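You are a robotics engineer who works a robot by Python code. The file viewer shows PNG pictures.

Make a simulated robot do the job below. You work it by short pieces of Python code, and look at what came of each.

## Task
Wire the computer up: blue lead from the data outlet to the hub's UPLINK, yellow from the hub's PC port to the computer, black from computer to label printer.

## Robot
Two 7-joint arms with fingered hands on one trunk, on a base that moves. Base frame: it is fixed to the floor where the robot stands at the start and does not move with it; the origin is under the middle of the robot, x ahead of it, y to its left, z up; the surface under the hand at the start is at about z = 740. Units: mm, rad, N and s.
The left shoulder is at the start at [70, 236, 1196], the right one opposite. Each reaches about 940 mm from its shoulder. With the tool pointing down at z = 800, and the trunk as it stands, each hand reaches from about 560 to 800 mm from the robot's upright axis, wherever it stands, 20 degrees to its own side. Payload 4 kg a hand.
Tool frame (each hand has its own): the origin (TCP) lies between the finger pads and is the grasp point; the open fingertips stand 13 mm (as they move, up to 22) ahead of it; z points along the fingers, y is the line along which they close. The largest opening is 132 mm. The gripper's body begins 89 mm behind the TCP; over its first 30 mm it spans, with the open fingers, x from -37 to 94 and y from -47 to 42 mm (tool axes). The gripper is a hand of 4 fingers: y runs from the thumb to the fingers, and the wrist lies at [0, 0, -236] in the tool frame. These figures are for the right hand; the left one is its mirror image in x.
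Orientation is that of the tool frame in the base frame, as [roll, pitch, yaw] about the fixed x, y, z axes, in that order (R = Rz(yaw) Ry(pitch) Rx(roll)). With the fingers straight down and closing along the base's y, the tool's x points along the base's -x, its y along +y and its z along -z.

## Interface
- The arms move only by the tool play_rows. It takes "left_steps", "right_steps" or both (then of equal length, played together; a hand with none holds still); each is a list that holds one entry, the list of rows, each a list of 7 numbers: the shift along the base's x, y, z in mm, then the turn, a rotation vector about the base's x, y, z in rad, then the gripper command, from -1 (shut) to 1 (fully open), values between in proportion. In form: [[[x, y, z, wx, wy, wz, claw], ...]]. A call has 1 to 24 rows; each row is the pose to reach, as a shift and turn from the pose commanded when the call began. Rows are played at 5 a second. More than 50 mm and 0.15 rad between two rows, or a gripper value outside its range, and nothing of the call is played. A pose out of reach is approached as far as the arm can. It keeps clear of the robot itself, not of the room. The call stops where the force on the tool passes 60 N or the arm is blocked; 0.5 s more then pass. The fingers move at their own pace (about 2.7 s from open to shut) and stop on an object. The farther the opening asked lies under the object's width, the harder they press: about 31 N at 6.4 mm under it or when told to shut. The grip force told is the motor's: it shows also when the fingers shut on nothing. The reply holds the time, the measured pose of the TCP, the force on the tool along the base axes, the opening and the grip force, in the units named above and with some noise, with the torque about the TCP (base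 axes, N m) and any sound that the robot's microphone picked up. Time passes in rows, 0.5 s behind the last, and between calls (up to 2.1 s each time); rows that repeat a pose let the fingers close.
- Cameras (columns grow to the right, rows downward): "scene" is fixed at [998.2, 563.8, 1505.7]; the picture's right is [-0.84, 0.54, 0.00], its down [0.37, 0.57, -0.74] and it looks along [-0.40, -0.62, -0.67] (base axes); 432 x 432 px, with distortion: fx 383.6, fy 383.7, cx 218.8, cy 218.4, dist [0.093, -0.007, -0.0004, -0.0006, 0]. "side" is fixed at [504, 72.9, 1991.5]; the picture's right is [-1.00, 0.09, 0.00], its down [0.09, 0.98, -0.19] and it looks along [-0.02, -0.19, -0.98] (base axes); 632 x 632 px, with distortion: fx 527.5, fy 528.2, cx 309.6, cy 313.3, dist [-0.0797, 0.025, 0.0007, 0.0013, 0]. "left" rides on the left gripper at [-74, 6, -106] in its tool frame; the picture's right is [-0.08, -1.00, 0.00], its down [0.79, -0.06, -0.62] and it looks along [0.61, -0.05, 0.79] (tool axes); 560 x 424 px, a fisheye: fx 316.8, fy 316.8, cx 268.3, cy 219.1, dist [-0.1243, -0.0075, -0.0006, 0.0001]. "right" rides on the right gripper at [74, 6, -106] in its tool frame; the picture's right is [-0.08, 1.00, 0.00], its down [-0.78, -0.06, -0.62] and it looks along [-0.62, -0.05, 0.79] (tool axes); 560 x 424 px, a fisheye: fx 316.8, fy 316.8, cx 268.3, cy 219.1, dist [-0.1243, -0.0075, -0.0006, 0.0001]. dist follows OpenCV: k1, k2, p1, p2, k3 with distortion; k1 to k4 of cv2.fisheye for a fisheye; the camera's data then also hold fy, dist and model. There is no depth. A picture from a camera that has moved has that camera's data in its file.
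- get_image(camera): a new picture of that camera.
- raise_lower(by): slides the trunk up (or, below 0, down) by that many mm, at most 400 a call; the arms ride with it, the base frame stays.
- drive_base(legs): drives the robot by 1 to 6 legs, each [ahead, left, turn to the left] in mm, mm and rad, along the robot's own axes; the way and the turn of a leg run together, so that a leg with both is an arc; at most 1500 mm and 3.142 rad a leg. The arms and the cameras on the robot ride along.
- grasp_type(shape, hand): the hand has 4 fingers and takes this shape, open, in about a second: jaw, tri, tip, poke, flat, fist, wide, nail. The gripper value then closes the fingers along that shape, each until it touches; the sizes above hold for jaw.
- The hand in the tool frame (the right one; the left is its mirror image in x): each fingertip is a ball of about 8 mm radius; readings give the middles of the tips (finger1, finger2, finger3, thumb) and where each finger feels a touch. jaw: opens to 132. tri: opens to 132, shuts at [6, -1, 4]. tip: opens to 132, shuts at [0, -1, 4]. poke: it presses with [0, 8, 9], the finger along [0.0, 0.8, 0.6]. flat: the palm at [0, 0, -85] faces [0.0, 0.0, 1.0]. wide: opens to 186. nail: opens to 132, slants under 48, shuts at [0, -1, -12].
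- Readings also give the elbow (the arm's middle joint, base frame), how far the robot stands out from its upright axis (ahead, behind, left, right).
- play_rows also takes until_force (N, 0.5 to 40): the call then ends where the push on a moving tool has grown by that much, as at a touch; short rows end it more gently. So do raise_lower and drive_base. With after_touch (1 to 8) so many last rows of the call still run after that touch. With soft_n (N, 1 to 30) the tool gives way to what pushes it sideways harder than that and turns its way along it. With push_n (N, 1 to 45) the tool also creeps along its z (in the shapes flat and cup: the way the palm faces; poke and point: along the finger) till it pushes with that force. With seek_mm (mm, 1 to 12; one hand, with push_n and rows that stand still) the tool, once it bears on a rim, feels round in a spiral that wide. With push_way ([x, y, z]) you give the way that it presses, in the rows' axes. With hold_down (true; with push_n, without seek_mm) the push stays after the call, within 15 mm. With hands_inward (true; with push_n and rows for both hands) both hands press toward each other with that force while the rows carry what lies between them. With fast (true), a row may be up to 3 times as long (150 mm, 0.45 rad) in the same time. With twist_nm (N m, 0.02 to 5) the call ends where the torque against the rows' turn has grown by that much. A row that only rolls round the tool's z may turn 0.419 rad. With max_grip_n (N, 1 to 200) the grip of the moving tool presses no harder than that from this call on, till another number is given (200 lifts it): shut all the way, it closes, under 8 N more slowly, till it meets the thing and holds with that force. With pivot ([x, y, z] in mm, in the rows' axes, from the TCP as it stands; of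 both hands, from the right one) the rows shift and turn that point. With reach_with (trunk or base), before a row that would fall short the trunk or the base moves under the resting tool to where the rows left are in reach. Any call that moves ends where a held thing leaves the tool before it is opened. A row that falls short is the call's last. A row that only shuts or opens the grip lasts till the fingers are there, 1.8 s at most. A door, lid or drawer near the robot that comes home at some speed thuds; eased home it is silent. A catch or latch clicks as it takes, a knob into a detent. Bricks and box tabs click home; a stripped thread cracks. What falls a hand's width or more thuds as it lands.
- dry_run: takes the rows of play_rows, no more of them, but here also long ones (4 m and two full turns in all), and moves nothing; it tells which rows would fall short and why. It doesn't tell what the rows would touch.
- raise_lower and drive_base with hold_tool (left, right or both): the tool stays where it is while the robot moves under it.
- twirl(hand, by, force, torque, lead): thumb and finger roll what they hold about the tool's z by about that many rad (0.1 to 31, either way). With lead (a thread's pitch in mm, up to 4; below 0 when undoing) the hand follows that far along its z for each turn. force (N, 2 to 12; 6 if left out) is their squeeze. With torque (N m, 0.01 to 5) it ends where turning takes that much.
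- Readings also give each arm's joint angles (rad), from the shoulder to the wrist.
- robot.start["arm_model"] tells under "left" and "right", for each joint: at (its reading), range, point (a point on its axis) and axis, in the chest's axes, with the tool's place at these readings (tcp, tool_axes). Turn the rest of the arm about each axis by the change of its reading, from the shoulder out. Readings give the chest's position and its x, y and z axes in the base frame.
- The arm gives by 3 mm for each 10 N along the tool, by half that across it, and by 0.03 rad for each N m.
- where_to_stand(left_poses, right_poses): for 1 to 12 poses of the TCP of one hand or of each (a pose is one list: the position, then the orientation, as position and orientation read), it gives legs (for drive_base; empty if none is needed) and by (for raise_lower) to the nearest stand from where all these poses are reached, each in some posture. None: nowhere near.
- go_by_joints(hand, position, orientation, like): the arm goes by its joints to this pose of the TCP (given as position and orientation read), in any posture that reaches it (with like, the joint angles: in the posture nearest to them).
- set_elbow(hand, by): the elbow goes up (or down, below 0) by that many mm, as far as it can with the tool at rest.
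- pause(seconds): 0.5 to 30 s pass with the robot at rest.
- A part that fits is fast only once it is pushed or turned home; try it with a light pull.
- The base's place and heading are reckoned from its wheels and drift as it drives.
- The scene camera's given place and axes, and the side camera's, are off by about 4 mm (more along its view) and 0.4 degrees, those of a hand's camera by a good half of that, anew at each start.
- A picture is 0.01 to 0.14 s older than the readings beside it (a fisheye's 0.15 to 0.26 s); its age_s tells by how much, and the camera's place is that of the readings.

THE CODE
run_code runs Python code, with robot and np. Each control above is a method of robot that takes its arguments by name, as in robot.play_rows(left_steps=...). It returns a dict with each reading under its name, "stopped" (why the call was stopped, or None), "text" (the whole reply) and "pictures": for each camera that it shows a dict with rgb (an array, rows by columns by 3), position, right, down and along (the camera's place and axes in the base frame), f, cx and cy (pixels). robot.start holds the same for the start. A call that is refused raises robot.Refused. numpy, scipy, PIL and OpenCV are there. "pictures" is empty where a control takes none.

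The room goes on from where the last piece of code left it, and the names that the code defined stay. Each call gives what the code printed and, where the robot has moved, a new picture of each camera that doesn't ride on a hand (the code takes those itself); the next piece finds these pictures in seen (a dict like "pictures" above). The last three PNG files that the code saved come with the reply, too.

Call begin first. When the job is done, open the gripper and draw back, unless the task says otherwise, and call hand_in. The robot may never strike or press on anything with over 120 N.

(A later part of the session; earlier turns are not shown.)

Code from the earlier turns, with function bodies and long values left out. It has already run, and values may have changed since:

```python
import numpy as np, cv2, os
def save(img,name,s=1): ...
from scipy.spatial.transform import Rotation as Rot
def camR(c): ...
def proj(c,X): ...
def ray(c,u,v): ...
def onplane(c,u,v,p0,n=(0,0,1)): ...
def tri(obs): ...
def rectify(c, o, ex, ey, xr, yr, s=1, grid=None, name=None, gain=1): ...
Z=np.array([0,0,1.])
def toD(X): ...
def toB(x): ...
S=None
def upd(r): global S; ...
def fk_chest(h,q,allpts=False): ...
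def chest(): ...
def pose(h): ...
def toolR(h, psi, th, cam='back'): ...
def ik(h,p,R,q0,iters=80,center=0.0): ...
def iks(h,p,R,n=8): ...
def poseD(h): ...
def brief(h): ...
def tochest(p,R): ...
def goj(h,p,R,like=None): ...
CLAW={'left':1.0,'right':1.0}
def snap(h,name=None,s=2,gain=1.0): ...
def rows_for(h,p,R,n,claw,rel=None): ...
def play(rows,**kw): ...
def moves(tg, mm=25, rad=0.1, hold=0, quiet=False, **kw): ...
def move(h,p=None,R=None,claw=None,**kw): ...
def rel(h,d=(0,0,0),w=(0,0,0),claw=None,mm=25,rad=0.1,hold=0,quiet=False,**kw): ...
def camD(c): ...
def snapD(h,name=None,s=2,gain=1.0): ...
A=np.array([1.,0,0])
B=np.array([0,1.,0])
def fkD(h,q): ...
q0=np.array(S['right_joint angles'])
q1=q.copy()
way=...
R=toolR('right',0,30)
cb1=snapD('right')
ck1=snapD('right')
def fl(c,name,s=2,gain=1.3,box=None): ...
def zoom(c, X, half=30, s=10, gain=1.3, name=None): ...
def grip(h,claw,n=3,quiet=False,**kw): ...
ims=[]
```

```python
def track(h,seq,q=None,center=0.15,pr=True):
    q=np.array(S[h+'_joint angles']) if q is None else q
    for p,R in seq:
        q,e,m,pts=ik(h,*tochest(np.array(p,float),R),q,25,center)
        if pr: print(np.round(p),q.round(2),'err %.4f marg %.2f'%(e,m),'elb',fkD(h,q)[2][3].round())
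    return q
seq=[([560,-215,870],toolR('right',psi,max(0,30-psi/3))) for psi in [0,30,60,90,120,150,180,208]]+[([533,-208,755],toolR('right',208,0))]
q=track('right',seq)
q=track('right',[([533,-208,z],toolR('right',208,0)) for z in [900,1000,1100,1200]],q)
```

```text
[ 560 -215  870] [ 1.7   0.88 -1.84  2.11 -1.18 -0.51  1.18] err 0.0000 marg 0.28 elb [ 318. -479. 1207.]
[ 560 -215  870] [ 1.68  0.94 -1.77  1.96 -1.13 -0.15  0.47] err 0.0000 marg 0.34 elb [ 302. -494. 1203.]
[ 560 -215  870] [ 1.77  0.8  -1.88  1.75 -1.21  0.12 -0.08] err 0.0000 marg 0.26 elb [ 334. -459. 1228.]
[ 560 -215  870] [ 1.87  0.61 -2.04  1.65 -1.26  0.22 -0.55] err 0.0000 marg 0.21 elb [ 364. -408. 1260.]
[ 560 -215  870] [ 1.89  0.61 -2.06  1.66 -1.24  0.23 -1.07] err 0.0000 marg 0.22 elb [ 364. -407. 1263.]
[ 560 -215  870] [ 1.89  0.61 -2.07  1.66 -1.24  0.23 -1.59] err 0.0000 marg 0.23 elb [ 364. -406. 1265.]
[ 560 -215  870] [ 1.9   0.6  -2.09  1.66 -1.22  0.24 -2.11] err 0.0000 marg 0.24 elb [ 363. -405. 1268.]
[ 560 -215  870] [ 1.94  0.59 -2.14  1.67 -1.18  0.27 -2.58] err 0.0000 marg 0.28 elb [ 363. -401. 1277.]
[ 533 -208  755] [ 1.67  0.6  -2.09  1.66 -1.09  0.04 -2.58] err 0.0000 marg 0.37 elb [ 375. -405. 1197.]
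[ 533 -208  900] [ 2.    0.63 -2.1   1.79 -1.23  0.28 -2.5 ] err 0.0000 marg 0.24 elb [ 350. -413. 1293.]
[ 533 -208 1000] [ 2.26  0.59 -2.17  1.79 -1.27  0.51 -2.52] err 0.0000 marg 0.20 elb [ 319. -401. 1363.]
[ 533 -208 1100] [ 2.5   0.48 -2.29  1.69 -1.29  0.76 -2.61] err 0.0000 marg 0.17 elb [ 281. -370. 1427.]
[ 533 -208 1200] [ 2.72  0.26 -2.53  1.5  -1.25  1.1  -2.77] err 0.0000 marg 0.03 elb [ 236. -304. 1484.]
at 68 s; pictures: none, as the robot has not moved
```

```python
def rollx(R,deg): return R@Rot.from_rotvec([np.radians(deg),0,0]).as_matrix()
move('right',[560,-215,870],toolR('right',60,10),claw=-0.5,quiet=True)
move('right',[550,-215,860],toolR('right',140,0),quiet=True)
move('right',[533,-208,830],toolR('right',208,0),hold=2)
c1=snapD('right')
move('right',[533,-208,790],toolR('right',208,0),hold=2)
c2=snapD('right')
def top(c,ctr,z,half=40,s=8,grid=10,gain=1.3,name=None):
    return rectify(c,[0,0,z],-B,A,(-ctr[1]-half,-ctr[1]+half),(ctr[0]-half,ctr[0]+half),s=s,grid=grid,gain=gain,name=name)
save(np.hstack([top(c1,[525,-195],755),top(c2,[525,-195],755)]),'z.png')
fl(c2,'r1.png')
```

```text
right pos [ 532.3 -207.   830.9] z [-0.    0.01 -1.  ] y [ 0.46 -0.89 -0.01] F [ 0.4 -0.   0. ] gap 32.8 grip 0.0 q [ 1.9   0.6  -2.2   1.78 -1.08  0.18 -2.48] elb [ 364. -408. 1268.] stop None
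right pos [ 532.8 -208.1  790.7] z [ 0. -0. -1.] y [ 0.47 -0.88  0.  ] F [0.2 0.2 1.3] gap 32.8 grip 0.0 q [ 1.82  0.58 -2.22  1.74 -1.03  0.12 -2.5 ] elb [ 373. -402. 1246.] stop None
at 78 s; pictures: scene, side, z.png, r1.png
```

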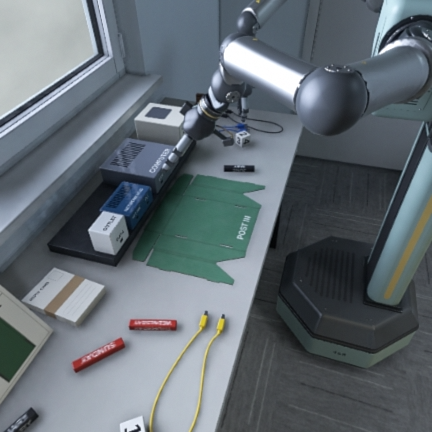

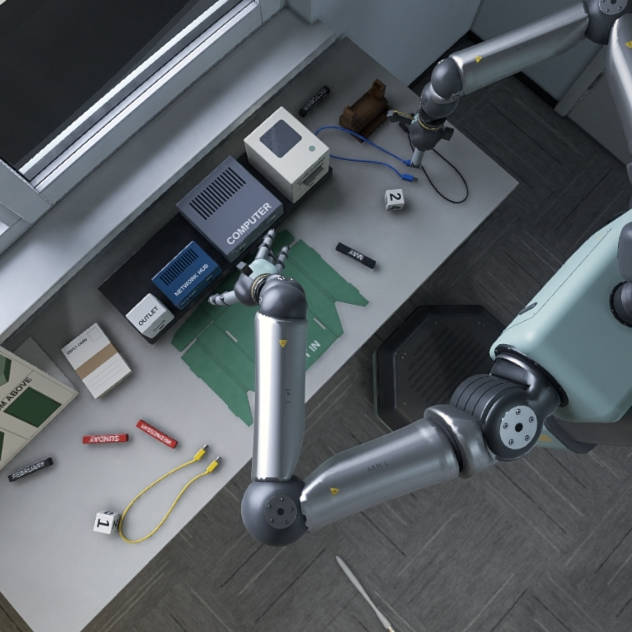

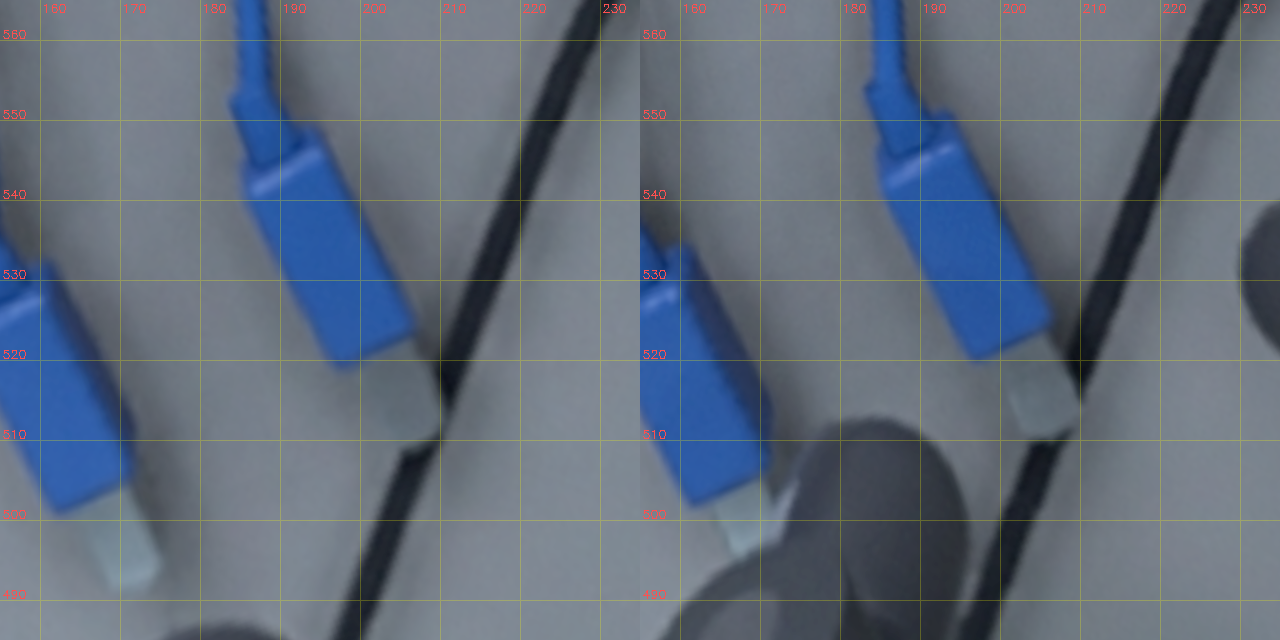

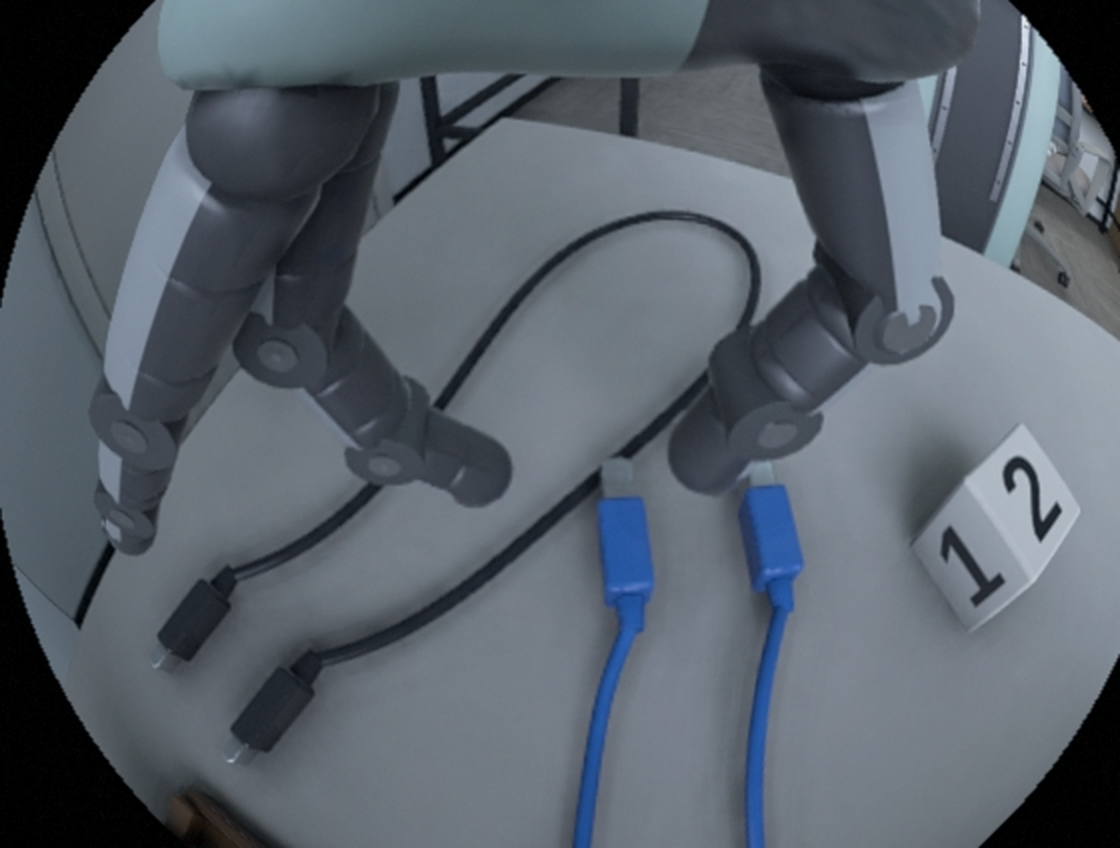

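```python
def gap2claw(g): return g/66-1
Rg=rollx(toolR('right',207.3,0),-4.5)
move('right',[533.3,-196.2,775],Rg,claw=gap2claw(21),hold=3)
move('right',[533.3,-196.2,756],Rg,mm=5,until_force=2.5)
c=snapD('right'); fl(c,'r1.png'); print(S['right_fingertips'])
```

```text
right pos [ 532.9 -197.4  774. ] z [ 0.04 -0.07 -1.  ] y [ 0.46 -0.89  0.07] F [-0.8 -0.3 -0.4] gap 20.7 grip 0.1 q [ 1.79  0.5  -2.22  1.73 -1.05  0.04 -2.42] elb [ 384. -377. 1238.] stop None
right pos [ 533.1 -197.8  755.7] z [ 0.04 -0.07 -1.  ] y [ 0.45 -0.89  0.08] F [-0.4 -0.5  2.2] gap 20.7 grip 0.0 q [ 1.75  0.48 -2.24  1.7  -1.03  0.02 -2.42] elb [ 393. -369. 1228.] stop stopped in row 4 (right hand): the force on the tool changed by as much as was asked; the commanded pose now lies on the row's line, as far along as the tool got
[[23.0, 103.2, -13.3], [-0.1, 18.2, 4.9], [-22.6, 102.9, -12.3], [0.5, -20.6, 3.3]]
at 82 s; pictures: scene, side, r1.png
```

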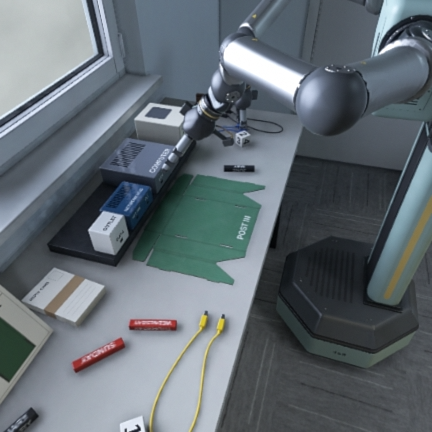

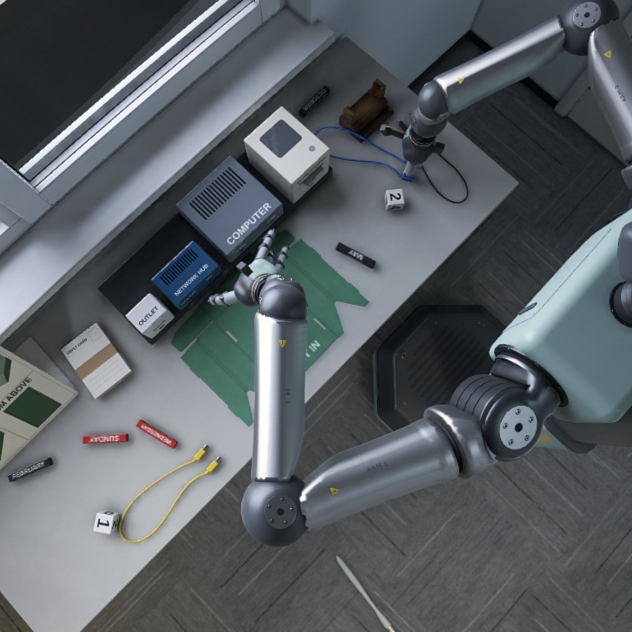

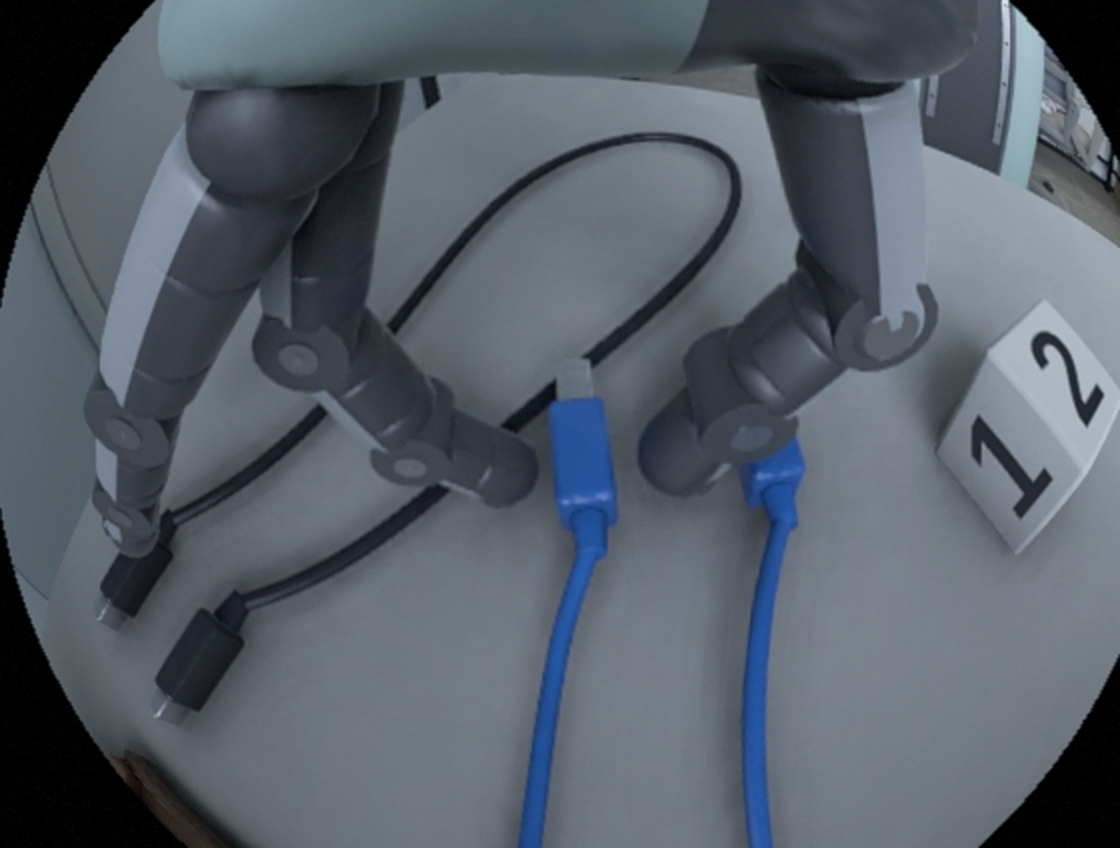

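```python
rel('right',[0,0,0.7],quiet=True)
r=grip('right',-1,n=4,max_grip_n=15); print(r['text'])
rel('right',[0,0,30],mm=8,hold=2)
c=snapD('right'); fl(c,'r1.png'); print(S['right_fingertips'])
```

```text
right claw -1 gap 8.5 grip 15.7 [[22.2, 80.6, 3.0], [0.5, 10.7, 6.0], [-23.4, 84.4, 0.1], [0.2, -13.0, 3.0]] {'right_touch': [None, [-0.1, 5.9, 4.6], None, [-0.9, -7.0, 3.7]]} None
clock: 84.2
left_position: [620.9, -221.6, 950.2]
left_orientation: [3.141, -0.612, -0.87]
left_wrist_force: [0.6, -0.8, -1.1]
left_mean force: [0.07, -0.02, 0.0]
left_ft_torque: [0.02, 0.02, 0.0]
left_finger_gap: 132.0
left_grasp_force: 0.1
left_shape: tip
left_fingertips: [[-24.1, 102.2, -11.1], [-0.5, 73.0, 5.0], [22.5, 101.7, -11.4], [-0.6, -76.0, 4.4]]
left_joint angles: [1.998, 1.201, -1.974, 2.155, -1.103, -0.361, 0.873]
left_elbow: [558.6, 193.8, 1239.7]
right_position: [195.8, -534.4, 756.7]
right_orientation: [3.055, 0.002, -0.393]
right_wrist_force: [-0.2, 0.6, -0.1]
right_mean force: [-0.09, -0.21, 0.14]
right_ft_torque: [0.01, 0.02, 0.0]
right_finger_gap: 8.5
right_grasp_force: 15.7
right_shape: tip
right_fingertips: [[22.2, 80.6, 3.0], [0.5, 10.7, 6.0], [-23.4, 84.4, 0.1], [0.2, -13.0, 3.0]]
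right_touch: [-, [-0.1, 5.9, 4.6], -, [-0.9, -7.0, 3.7]]
right_joint angles: [1.754, 0.483, -2.236, 1.703, -1.035, 0.024, -2.421]
right_elbow: [-34.3, -540.9, 1228.3]
right joints allow a turn about the tool's z of: [5.585, -0.698]
trunk travel left (down, up): [-666.0, 274.0]
robot x, y, heading: [1.8, -0.2, -0.862]
stands out: [625.0, 288.0, 626.0, 456.0]
chest position: [4.0, -3.0, 1186.3]
chest axes: [[0.6512, -0.7589, -0.0035], [0.7589, 0.6512, -0.0008], [0.0029, -0.0022, 1.0]]
right pos [ 534.2 -197.2  787.8] z [ 0.04 -0.08 -1.  ] y [ 0.45 -0.89  0.09] F [ 0.2 -0.3  0.3] gap 8.4 grip 14.6 q [ 1.81  0.5  -2.21  1.74 -1.08  0.06 -2.41] elb [ 386. -379. 1243.] stop None
[[22.4, 76.4, 5.0], [0.5, 10.7, 6.0], [-23.0, 79.7, 3.9], [0.2, -13.0, 3.0]]
at 86 s; pictures: scene, side, r1.png
```

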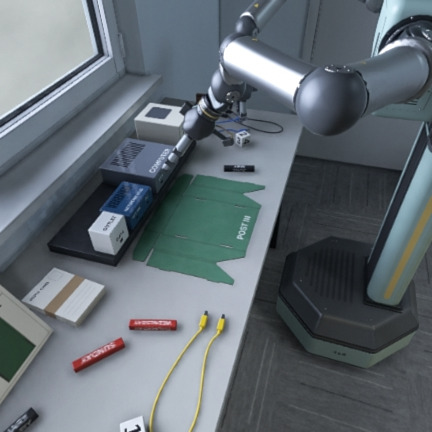

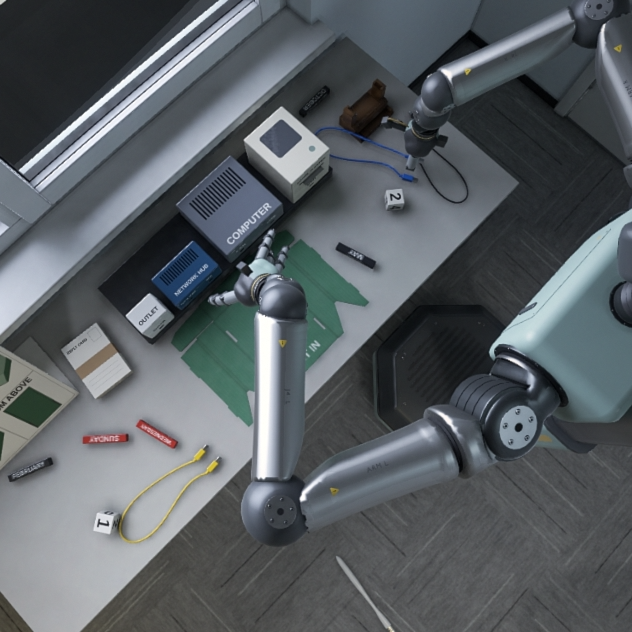

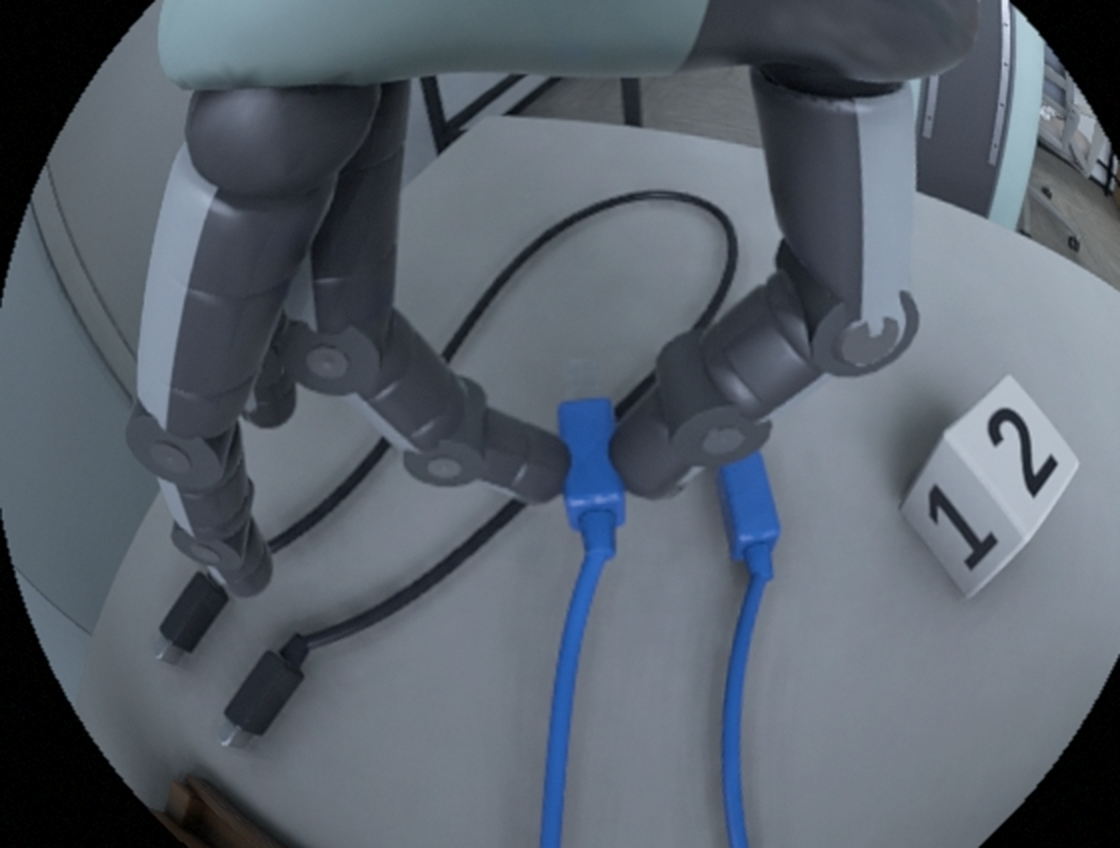

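```python
Rg=toolR('right',200,0)
move('right',[590,-175,930],Rg,mm=20)
move('right',[610,-145,1080],toolR('right',180,0),mm=20,hold=2)
c=snapD('right'); fl(c,'r1.png'); print(S['right_fingertips'])
```

```text
right pos [ 590.4 -173.4  929.6] z [-0.   -0.01 -1.  ] y [ 0.35 -0.94  0.01] F [ 0.1 -0.8 -0.1] gap 8.4 grip 15.0 q [ 2.    0.45 -2.09  1.53 -1.26  0.39 -2.45] elb [ 372. -359. 1306.] stop None
right pos [ 610.6 -145.6 1079. ] z [-0.  0. -1.] y [-0. -1. -0.] F [-0.1 -0.7 -0.9] gap 8.4 grip 14.5 q [ 2.3   0.23 -2.26  1.32 -1.3   0.8  -2.19] elb [ 342. -292. 1402.] stop None
[[22.4, 76.4, 5.0], [0.5, 10.7, 6.0], [-23.0, 77.3, 4.3], [0.2, -13.0, 3.0]]
at 91 s; pictures: scene, side, r1.png
```

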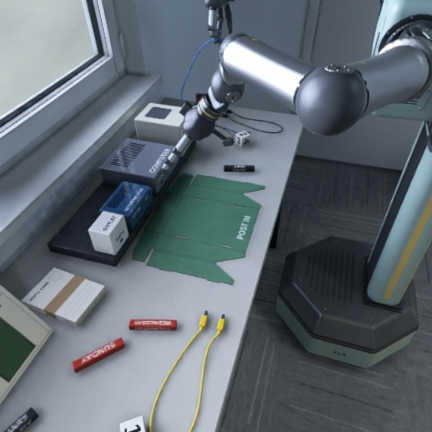

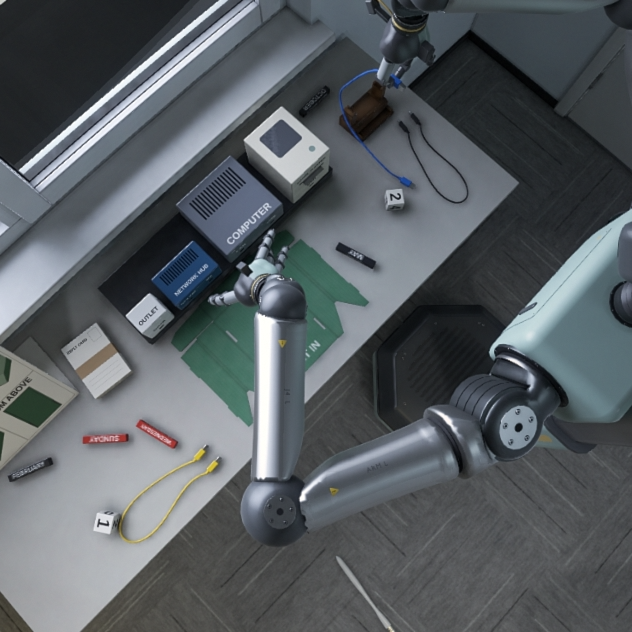

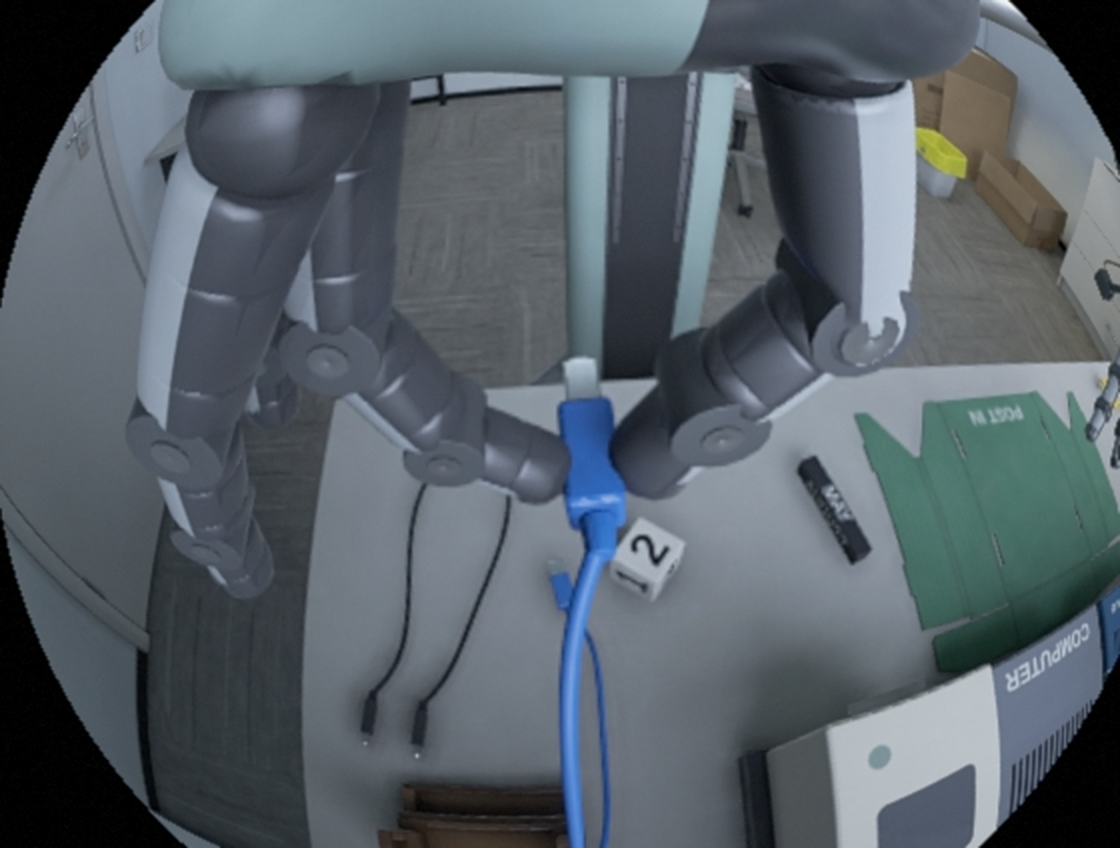

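```python
move('right',[520,-160,1090],toolR('right',180,0),mm=15)
r=upd(robot.raise_lower(by=260)); brief('right'); print(r['trunk travel left (down, up)'])
upd(robot.pause(seconds=1.5))
c=snapD('right'); fl(c,'r1.png')
c=snapD('left'); fl(c,'l1.png',1.5)
```

```text
right pos [ 519.  -161.7 1090. ] z [ 0.01  0.01 -1.  ] y [-0.   -1.   -0.01] F [-0.1  0.2 -0.4] gap 8.4 grip 15.0 q [ 2.45  0.46 -2.17  1.76 -1.27  0.72 -1.96] elb [ 292. -364. 1428.] stop None
right pos [ 519.8 -160.1 1350.2] z [ 0.01  0.01 -1.  ] y [-0.   -1.   -0.01] F [ 0.1  0.  -0.2] gap 8.4 grip 14.8 q [ 2.46  0.45 -2.18  1.76 -1.27  0.73 -1.96] elb [ 290. -362. 1681.] stop None
[-926.0, 14.0]
at 98 s; pictures: scene, side, r1.png, l1.png
```

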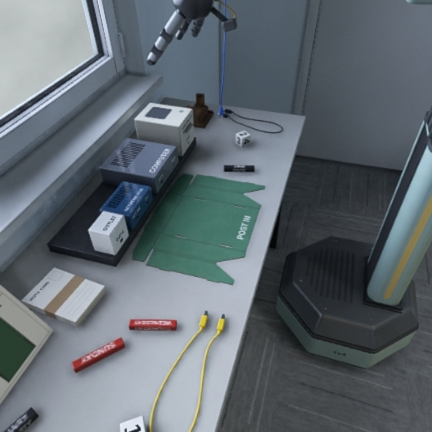

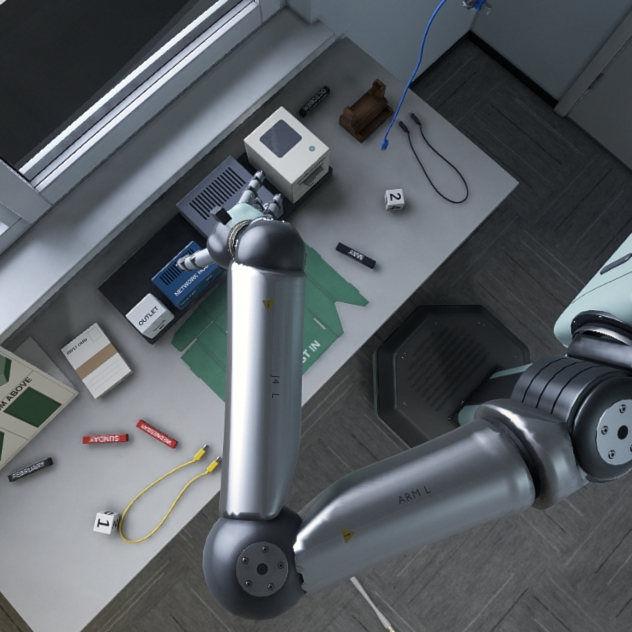

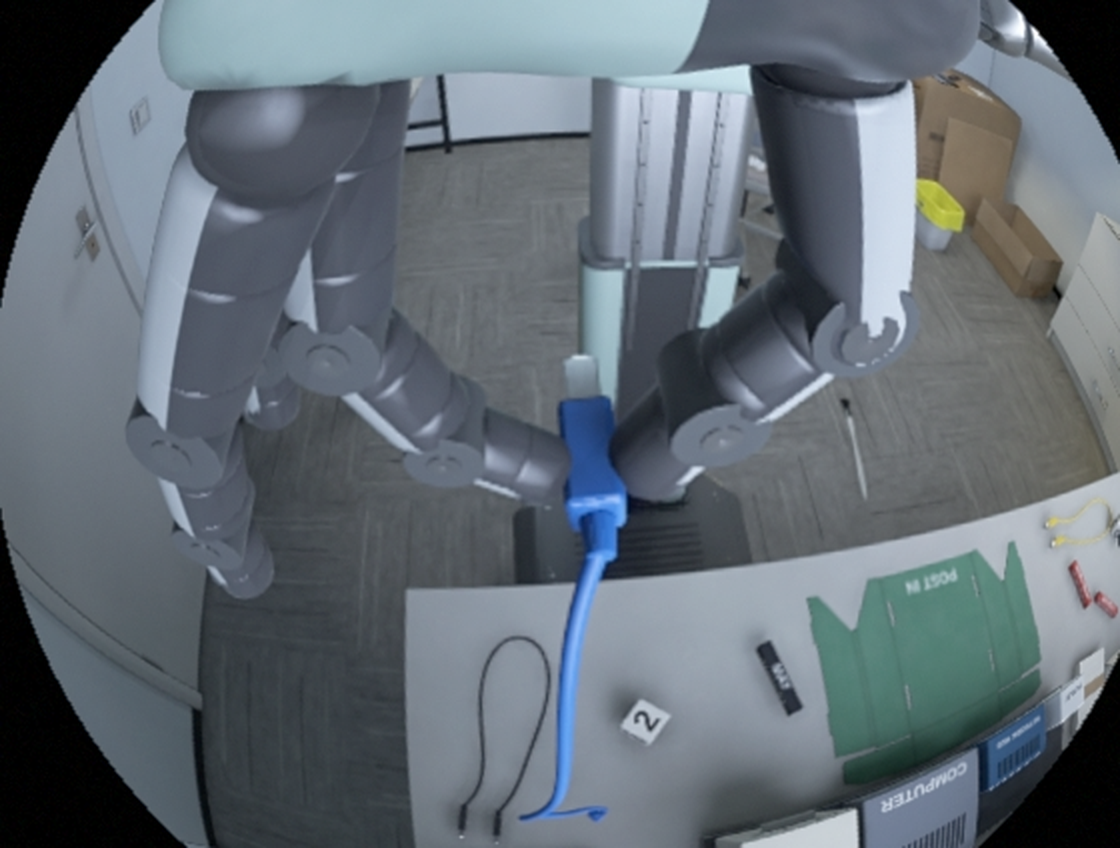

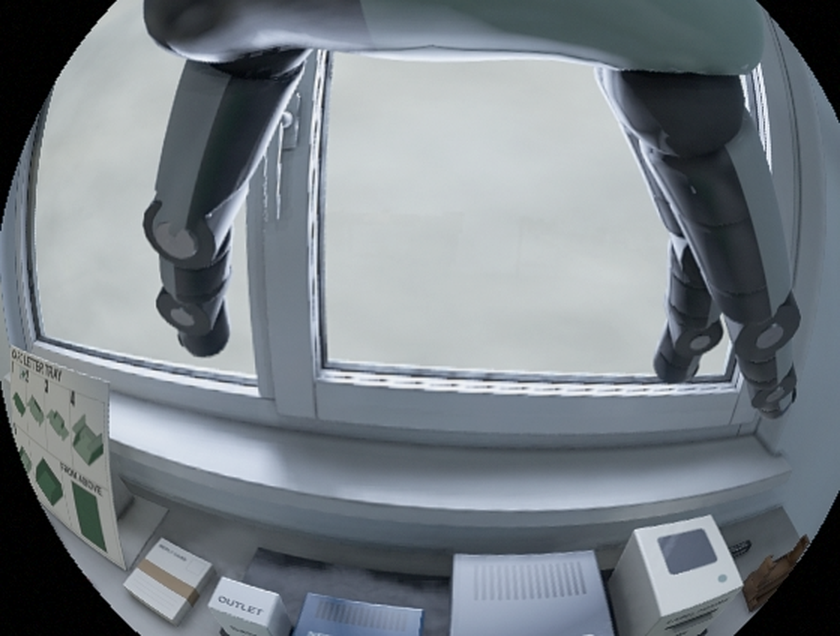

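```python
def seenD(k): return camD(seen[k])
print(tri([(seenD('scene'),221,114),(seenD('side'),385,147)]))
def camT(h,c):
    p,R=poseD(h); c=dict(c); c['position']=R.T@(c['position']-p)
    for k in ['right','down','along']: c[k]=R.T@c[k]
    return c
c=snapD('right'); ct=camT('right',c); print(ct['position'])
def uf(x,y,s=2): return (560-(x+0.5)/s-0.5, 424-(y+0.5)/s-0.5)
for nm,px,x in [('ftip',(538,467),0),('DIP',(443,467),9),('PIP',(325,360),10),('ttip',(645,462),0),('tIP',(720,440),9),('tMCP',(865,340),10),('tbase',(835,80),0),('f1 tip',(247,572),23),('f1 DIP',(205,552),32),('f1 PIP',(172,460),33),('f1 MCP',(270,130),23)]:
    print(nm,onplane(ct,*uf(*px),[x,0,0],(1,0,0)))
print(S['right_fingertips'])
```

```text
(array([ 594.69, -159.72,  814.5 ]), [0.04, 0.04])
[  73.43    5.27 -105.5 ]
ftip [0.   9.19 7.5 ]
DIP [ 9.   26.52 -8.12]
PIP [ 10.    39.74 -40.39]
ttip [  0.   -13.83   8.38]
tIP [  9.   -25.34 -11.08]
tMCP [ 10.   -46.63 -38.11]
tbase [  0.   -34.76 -80.23]
f1 tip [23.   78.5  11.76]
f1 DIP [ 32.    71.47 -17.01]
f1 PIP [ 33.    58.33 -48.14]
f1 MCP [ 23.    30.33 -85.7 ]
[[22.4, 76.4, 5.0], [0.5, 10.7, 6.0], [-23.0, 77.3, 4.3], [0.2, -13.0, 3.0]]
at 101 s; pictures: none, as the robot has not moved
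```

```python
move('right',[470,-140,1365],toolR('right',180,5),mm=10)
upd(robot.pause(seconds=1))
r=upd(robot.drive_base(legs=[[0,280,0]])); print(r['stopped'],r['robot x, y, heading'],toD(list(r['robot x, y, heading'][:2])+[0])); brief('right'); brief('left')
upd(robot.pause(seconds=2))
```

```text
right pos [ 470.9 -142.1 1365.3] z [-0.09 -0.01 -1.  ] y [-0.   -1.    0.01] F [ 0.5  0.6 -0.7] gap 8.4 grip 15.0 q [ 2.53  0.42 -2.18  1.84 -1.25  0.87 -1.88] elb [ 273. -351. 1705.] stop None
None [215.6, 184.2, -0.862] [ -1.04 283.57   0.  ]
right pos [ 471.4  140.6 1365.1] z [-0.09 -0.01 -1.  ] y [-0.   -1.    0.01] F [ 0.5  0.4 -0.2] gap 8.5 grip 15.0 q [ 2.53  0.43 -2.18  1.84 -1.25  0.87 -1.88] elb [ 273.  -72. 1703.] stop None
left pos [ 570.5  614.6 1210.3] z [ 0.57 -0.01 -0.82] y [-0.01 -1.    0.  ] F [-0.1  0.1 -0.4] gap 132.0 grip 0.1 q [ 2.    1.19 -1.97  2.16 -1.11 -0.36  0.88] elb [ 213.  832. 1496.] stop None
at 107 s; pictures: scene, side
```

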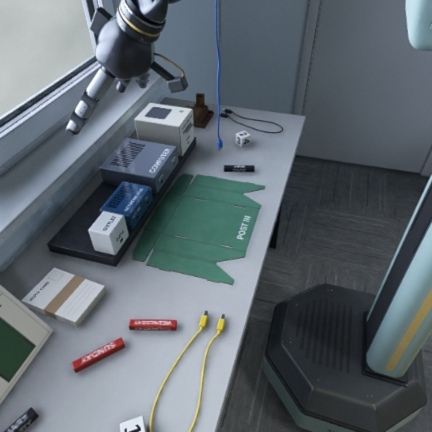

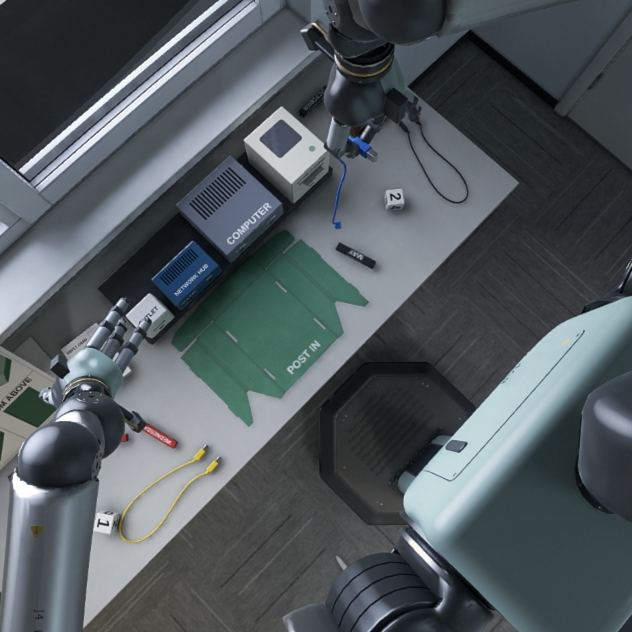

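```python
def Rz(d): return Rot.from_euler('z',d,degrees=True).as_matrix()
def Ry(d): return Rot.from_euler('y',d,degrees=True).as_matrix()
def Rx(d): return Rot.from_euler('x',d,degrees=True).as_matrix()
# plug frame: x nose, y left (wide), z up (thin). A = right hand on the +y side
def RA_in_plug(thA=0): return rollx(Rx(-90)@toolR('right',0,thA),-4.5)
def RB_in_plug(thB=40): return rollx(toolR('left',0,thB),-4.5)
print(RA_in_plug(),RB_in_plug())
res=[]
qa0=np.array([1.9,0.8,-1.9,1.9,-0.8,0.3,-1.8]); qb0=np.array([2.0,0.7,-2.0,1.8,-1.0,0.4,-1.6])
for a in [430,500]:
  for z in [-300,-200]:
    for hd in [180,200,220]:
      for pit in [20,40]:
        for ro in [20,45]:
            Rp=Rz(hd)@Ry(pit)@Rx(ro)
            qa,ea,ma,pa=ik('right',np.array([a,0,z]),Rp@RA_in_plug(),qa0,30,0.3)
            qb,eb,mb,pb=ik('left',np.array([a,0,z]),Rp@RB_in_plug(),qb0,30,0.3)
            if ea<1e-3 and eb<1e-3: res.append((min(ma,mb),a,z,hd,pit,ro,qa.round(1),qb.round(1),(Rp@RA_in_plug())[:,2].round(2),(Rp@RB_in_plug())[:,2].round(2)))
for x in sorted(res,key=lambda x:-x[0])[:14]: print(x)
```

```text
[[-1.    0.    0.  ]
 [ 0.    0.08 -1.  ]
 [ 0.   -1.   -0.08]] [[ 0.77 -0.05  0.64]
 [ 0.   -1.   -0.08]
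 [ 0.64  0.06 -0.76]]
(np.float64(0.5526248350162812), 500, -300, 200, 20, 45, array([ 1.5,  0.8, -1.7,  1.9, -0.7,  0.2, -2.4]), array([ 1.6,  0.6, -1.8,  1.7, -0.9,  0.5, -2. ]), array([ 0.02,  0.7 , -0.71]), array([-0.21, -0.59, -0.78]))
(np.float64(0.5253272001312778), 500, -200, 200, 20, 45, array([ 1.7,  0.8, -1.7,  2. , -0.8,  0.3, -2.3]), array([ 1.8,  0.6, -1.7,  1.7, -0.9,  0.6, -1.9]), array([ 0.02,  0.7 , -0.71]), array([-0.21, -0.59, -0.78]))
(np.float64(0.42663161646749304), 500, -200, 220, 20, 45, array([ 1.9,  0.6, -1.9,  1.8, -0.7,  0.7, -2.6]), array([ 1.7,  0.7, -1.6,  1.9, -0.9,  0.3, -1.5]), array([-0.22,  0.66, -0.71]), array([ 0.01, -0.63, -0.78]))
(np.float64(0.42056614363778877), 500, -300, 180, 20, 45, array([ 1.4,  0.8, -1.6,  2.1, -0.7, -0.2, -2.2]), array([ 1.7,  0.4, -2. ,  1.4, -0.9,  0.8, -2.3]), array([ 0.26,  0.65, -0.71]), array([-0.4 , -0.48, -0.78]))
(np.float64(0.41583390102681816), 430, -200, 220, 20, 20, array([ 1.7,  0.7, -1.9,  1.8, -0.4,  1. , -2.6]), array([ 1.9,  0.5, -1.8,  2. , -1.1,  0.5, -1. ]), array([-0.48,  0.79, -0.39]), array([-0.15, -0.37, -0.92]))
(np.float64(0.4081584412886321), 430, -300, 200, 20, 20, array([ 1.3,  0.9, -1.8,  1.9, -0.4,  0.6, -2.6]), array([ 1.8,  0.4, -1.9,  1.8, -1.1,  0.4, -1.5]), array([-0.18,  0.9 , -0.39]), array([-0.26, -0.3 , -0.92]))
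(np.float64(0.4020840511739012), 430, -200, 200, 20, 20, array([ 1.4,  1. , -1.6,  2. , -0.5,  0.6, -2.4]), array([ 2. ,  0.4, -1.8,  1.8, -1.1,  0.6, -1.4]), array([-0.18,  0.9 , -0.39]), array([-0.26, -0.3 , -0.92]))
(np.float64(0.3999649388972262), 500, -200, 220, 20, 20, array([ 1.7,  0.6, -2.1,  1.5, -0.2,  1.2, -2.5]), array([ 1.9,  0.4, -1.8,  1.7, -1.1,  0.6, -1.2]), array([-0.48,  0.79, -0.39]), array([-0.15, -0.37, -0.92]))
(np.float64(0.39446153740006307), 500, -300, 200, 20, 20, array([ 1.4,  0.8, -1.9,  1.7, -0.3,  0.7, -2.5]), array([ 1.8,  0.3, -1.9,  1.5, -1.1,  0.6, -1.7]), array([-0.18,  0.9 , -0.39]), array([-0.26, -0.3 , -0.92]))
(np.float64(0.3941982595361806), 500, -200, 180, 20, 20, array([ 1.4,  1. , -1.6,  2.1, -0.4,  0.3, -2.3]), array([ 2.1,  0.1, -2.1,  1.4, -1.1,  1. , -2. ]), array([ 0.14,  0.91, -0.39]), array([-0.35, -0.19, -0.92]))
(np.float64(0.39045817428203144), 500, -300, 180, 20, 20, array([ 1.2,  0.9, -1.7,  1.9, -0.2,  0.3, -2.4]), array([ 1.9,  0.2, -2.1,  1.4, -1.1,  0.8, -2. ]), array([ 0.14,  0.91, -0.39]), array([-0.35, -0.19, -0.92]))
(np.float64(0.3843949354988805), 500, -200, 200, 20, 20, array([ 1.5,  0.8, -1.7,  1.8, -0.4,  0.7, -2.4]), array([ 2. ,  0.3, -1.9,  1.6, -1.1,  0.8, -1.6]), array([-0.18,  0.9 , -0.39]), array([-0.26, -0.3 , -0.92]))
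(np.float64(0.3691544683378778), 430, -300, 200, 20, 45, array([ 1.4,  0.9, -1.7,  2.1, -0.7,  0.1, -2.4]), array([ 1.5,  0.7, -1.7,  1.9, -0.9,  0.3, -1.9]), array([ 0.02,  0.7 , -0.71]), array([-0.21, -0.59, -0.78]))
(np.float64(0.36403910940038386), 500, -200, 180, 40, 20, array([ 1.4,  1. , -1.7,  2.1, -0.2,  0.1, -2.6]), array([ 2.1,  0.3, -1.9,  1.8, -1.1,  0.5, -1.8]), array([ 0.27,  0.91, -0.32]), array([-0.01, -0.19, -0.98]))
at 107 s; pictures: none, as the robot has not moved
```

```python
move('right',[470,290,1350],toolR('right',190,5),mm=10)
upd(robot.pause(seconds=1.5))
r=upd(robot.raise_lower(by=-90)); brief('right')
move('right',[450,290,1230],toolR('right',195,5),mm=10)
r=upd(robot.raise_lower(by=-100)); brief('right')
move('right',[460,280,1060],toolR('right',200,10),mm=10)
print(toD(S['chest position']))
```

```text
right pos [ 470.7  290.5 1351.1] z [-0.08 -0.02 -1.  ] y [ 0.17 -0.98  0.  ] F [ 0.3  0.5 -0.9] gap 8.5 grip 15.7 q [ 2.41  0.09 -2.02  1.64 -1.18  0.89 -1.81] elb [ 314.   46. 1694.] stop None
right pos [ 469.9  289.6 1262.4] z [-0.08 -0.02 -1.  ] y [ 0.17 -0.98  0.  ] F [-0.3 -0.2  0. ] gap 8.5 grip 14.5 q [ 2.42  0.09 -2.04  1.64 -1.17  0.9  -1.8 ] elb [ 311.   43. 1607.] stop None
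right pos [ 449.9  289.6 1228.4] z [-0.09 -0.02 -1.  ] y [ 0.26 -0.97  0.  ] F [-0.3 -0.2 -0.3] gap 8.5 grip 15.4 q [ 2.38  0.12 -2.01  1.74 -1.12  0.81 -1.79] elb [ 323.   35. 1602.] stop None
right pos [ 450.7  289.9 1129.2] z [-0.09 -0.02 -1.  ] y [ 0.26 -0.97  0.  ] F [ 0.   0.  -0.1] gap 8.5 grip 14.6 q [ 2.38  0.12 -2.01  1.74 -1.12  0.82 -1.79] elb [ 321.   39. 1498.] stop None
right pos [ 461.3  280.9 1058.2] z [-0.17 -0.06 -0.98] y [ 0.34 -0.94 -0.  ] F [-0.3  0.4  0.6] gap 8.5 grip 14.6 q [ 2.25  0.07 -2.11  1.7  -1.07  0.78 -1.91] elb [ 350.   51. 1464.] stop None
[   3.29  283.57 1255.3 ]
at 122 s; pictures: scene, side
```

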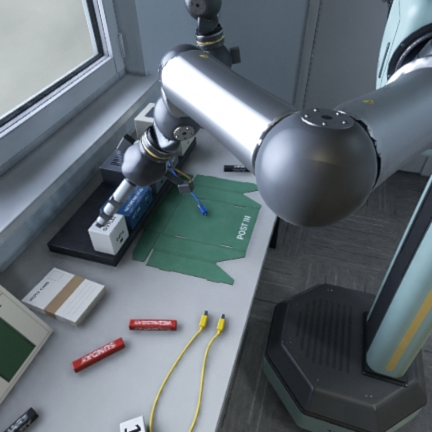

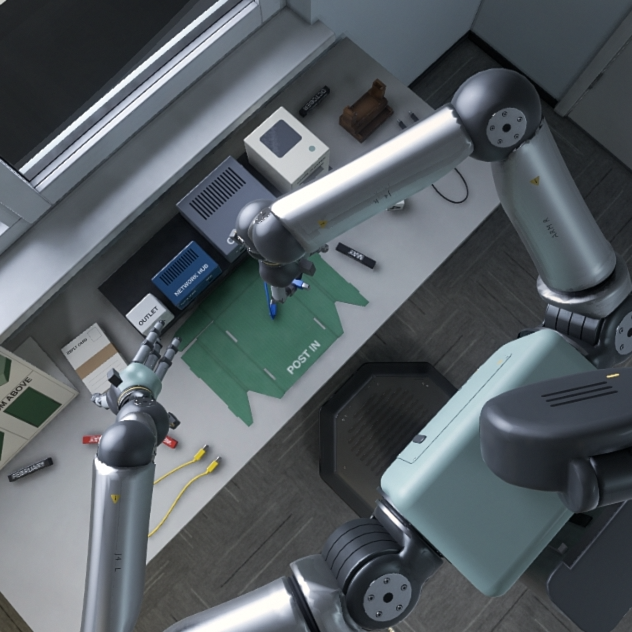

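```python
Rp=Rz(200)@Ry(20)@Rx(45)
HO=np.array([480,283,1030.])
move('right',HO,Rp@RA_in_plug(),mm=15,hold=1)
RBw=Rp@RB_in_plug()
seq=[([550,580,1040],toolR('left',-40,30)),([530,540,1060],toolR('left',-80,30)),([500,500,1080],toolR('left',-110,30)),(HO-RBw[:,2]*100+np.array([0,90,0]),RBw)]
q=track('left',seq)
```

```text
right pos [ 478.7  283.1 1029.8] z [ 0.02  0.7  -0.72] y [ 0.47 -0.64 -0.61] F [ 0.  -0.3  0.2] gap 8.5 grip 15.3 q [ 1.95  0.77 -2.07  2.08 -0.46  0.28 -2.19] elb [ 327. -173. 1343.] stop None
[ 550  580 1040] [ 1.87  1.26 -1.74  2.01 -1.11  0.09  0.1 ] err 0.0000 marg 0.36 elb [ 199.  843. 1290.]
[ 530  540 1060] [ 1.91  1.11 -1.77  1.81 -1.21  0.49 -0.58] err 0.0000 marg 0.26 elb [ 240.  820. 1309.]
[ 500  500 1080] [ 2.06  0.9  -1.96  1.71 -1.26  0.76 -1.02] err 0.0000 marg 0.20 elb [ 283.  777. 1357.]
[ 501.  432. 1108.] [ 2.04  0.85 -1.93  1.73 -1.07  0.87 -2.13] err 0.0000 marg 0.40 elb [ 296.  765. 1359.]
at 125 s; pictures: scene, side
```

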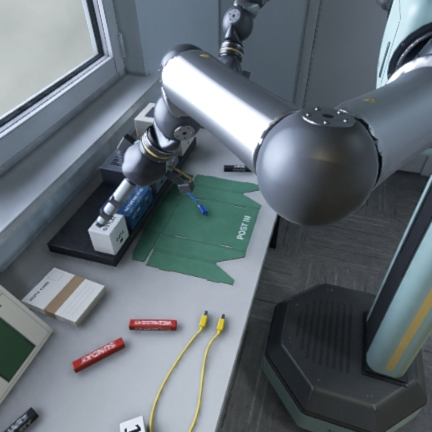

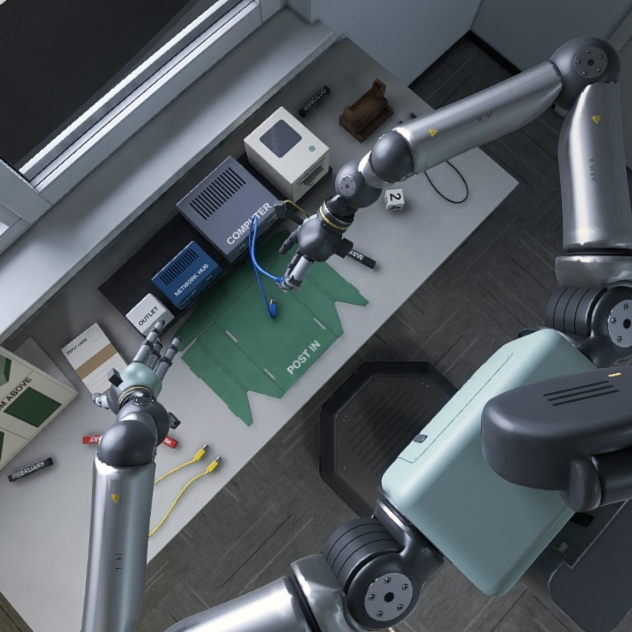

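```python
for p_,R_ in seq:
    r=move('left',p_,R_,claw=gap2claw(28),quiet=True)
    if r['stopped']: break
move('left',HO-RBw[:,2]*70,RBw,mm=15,hold=2,until_force=5)
cl=snapD('left'); cr=snapD('right'); fl(cl,'l1.png'); fl(cr,'r1.png'); print(S['left_fingertips'])
```

```text
left pos [ 493.8  323.8 1083.4] z [-0.21 -0.59 -0.78] y [ 0.    0.79 -0.61] F [0.1 0.3 0.8] gap 28.1 grip 0.0 q [ 2.    0.69 -1.94  1.81 -0.8   0.73 -1.82] elb [ 332.  719. 1365.] stop None
[[-22.6, 99.9, -10.3], [-0.1, 21.6, 5.2], [23.0, 100.8, -9.9], [-0.5, -23.9, 3.0]]
at 139 s; pictures: scene, side, l1.png, r1.png
```

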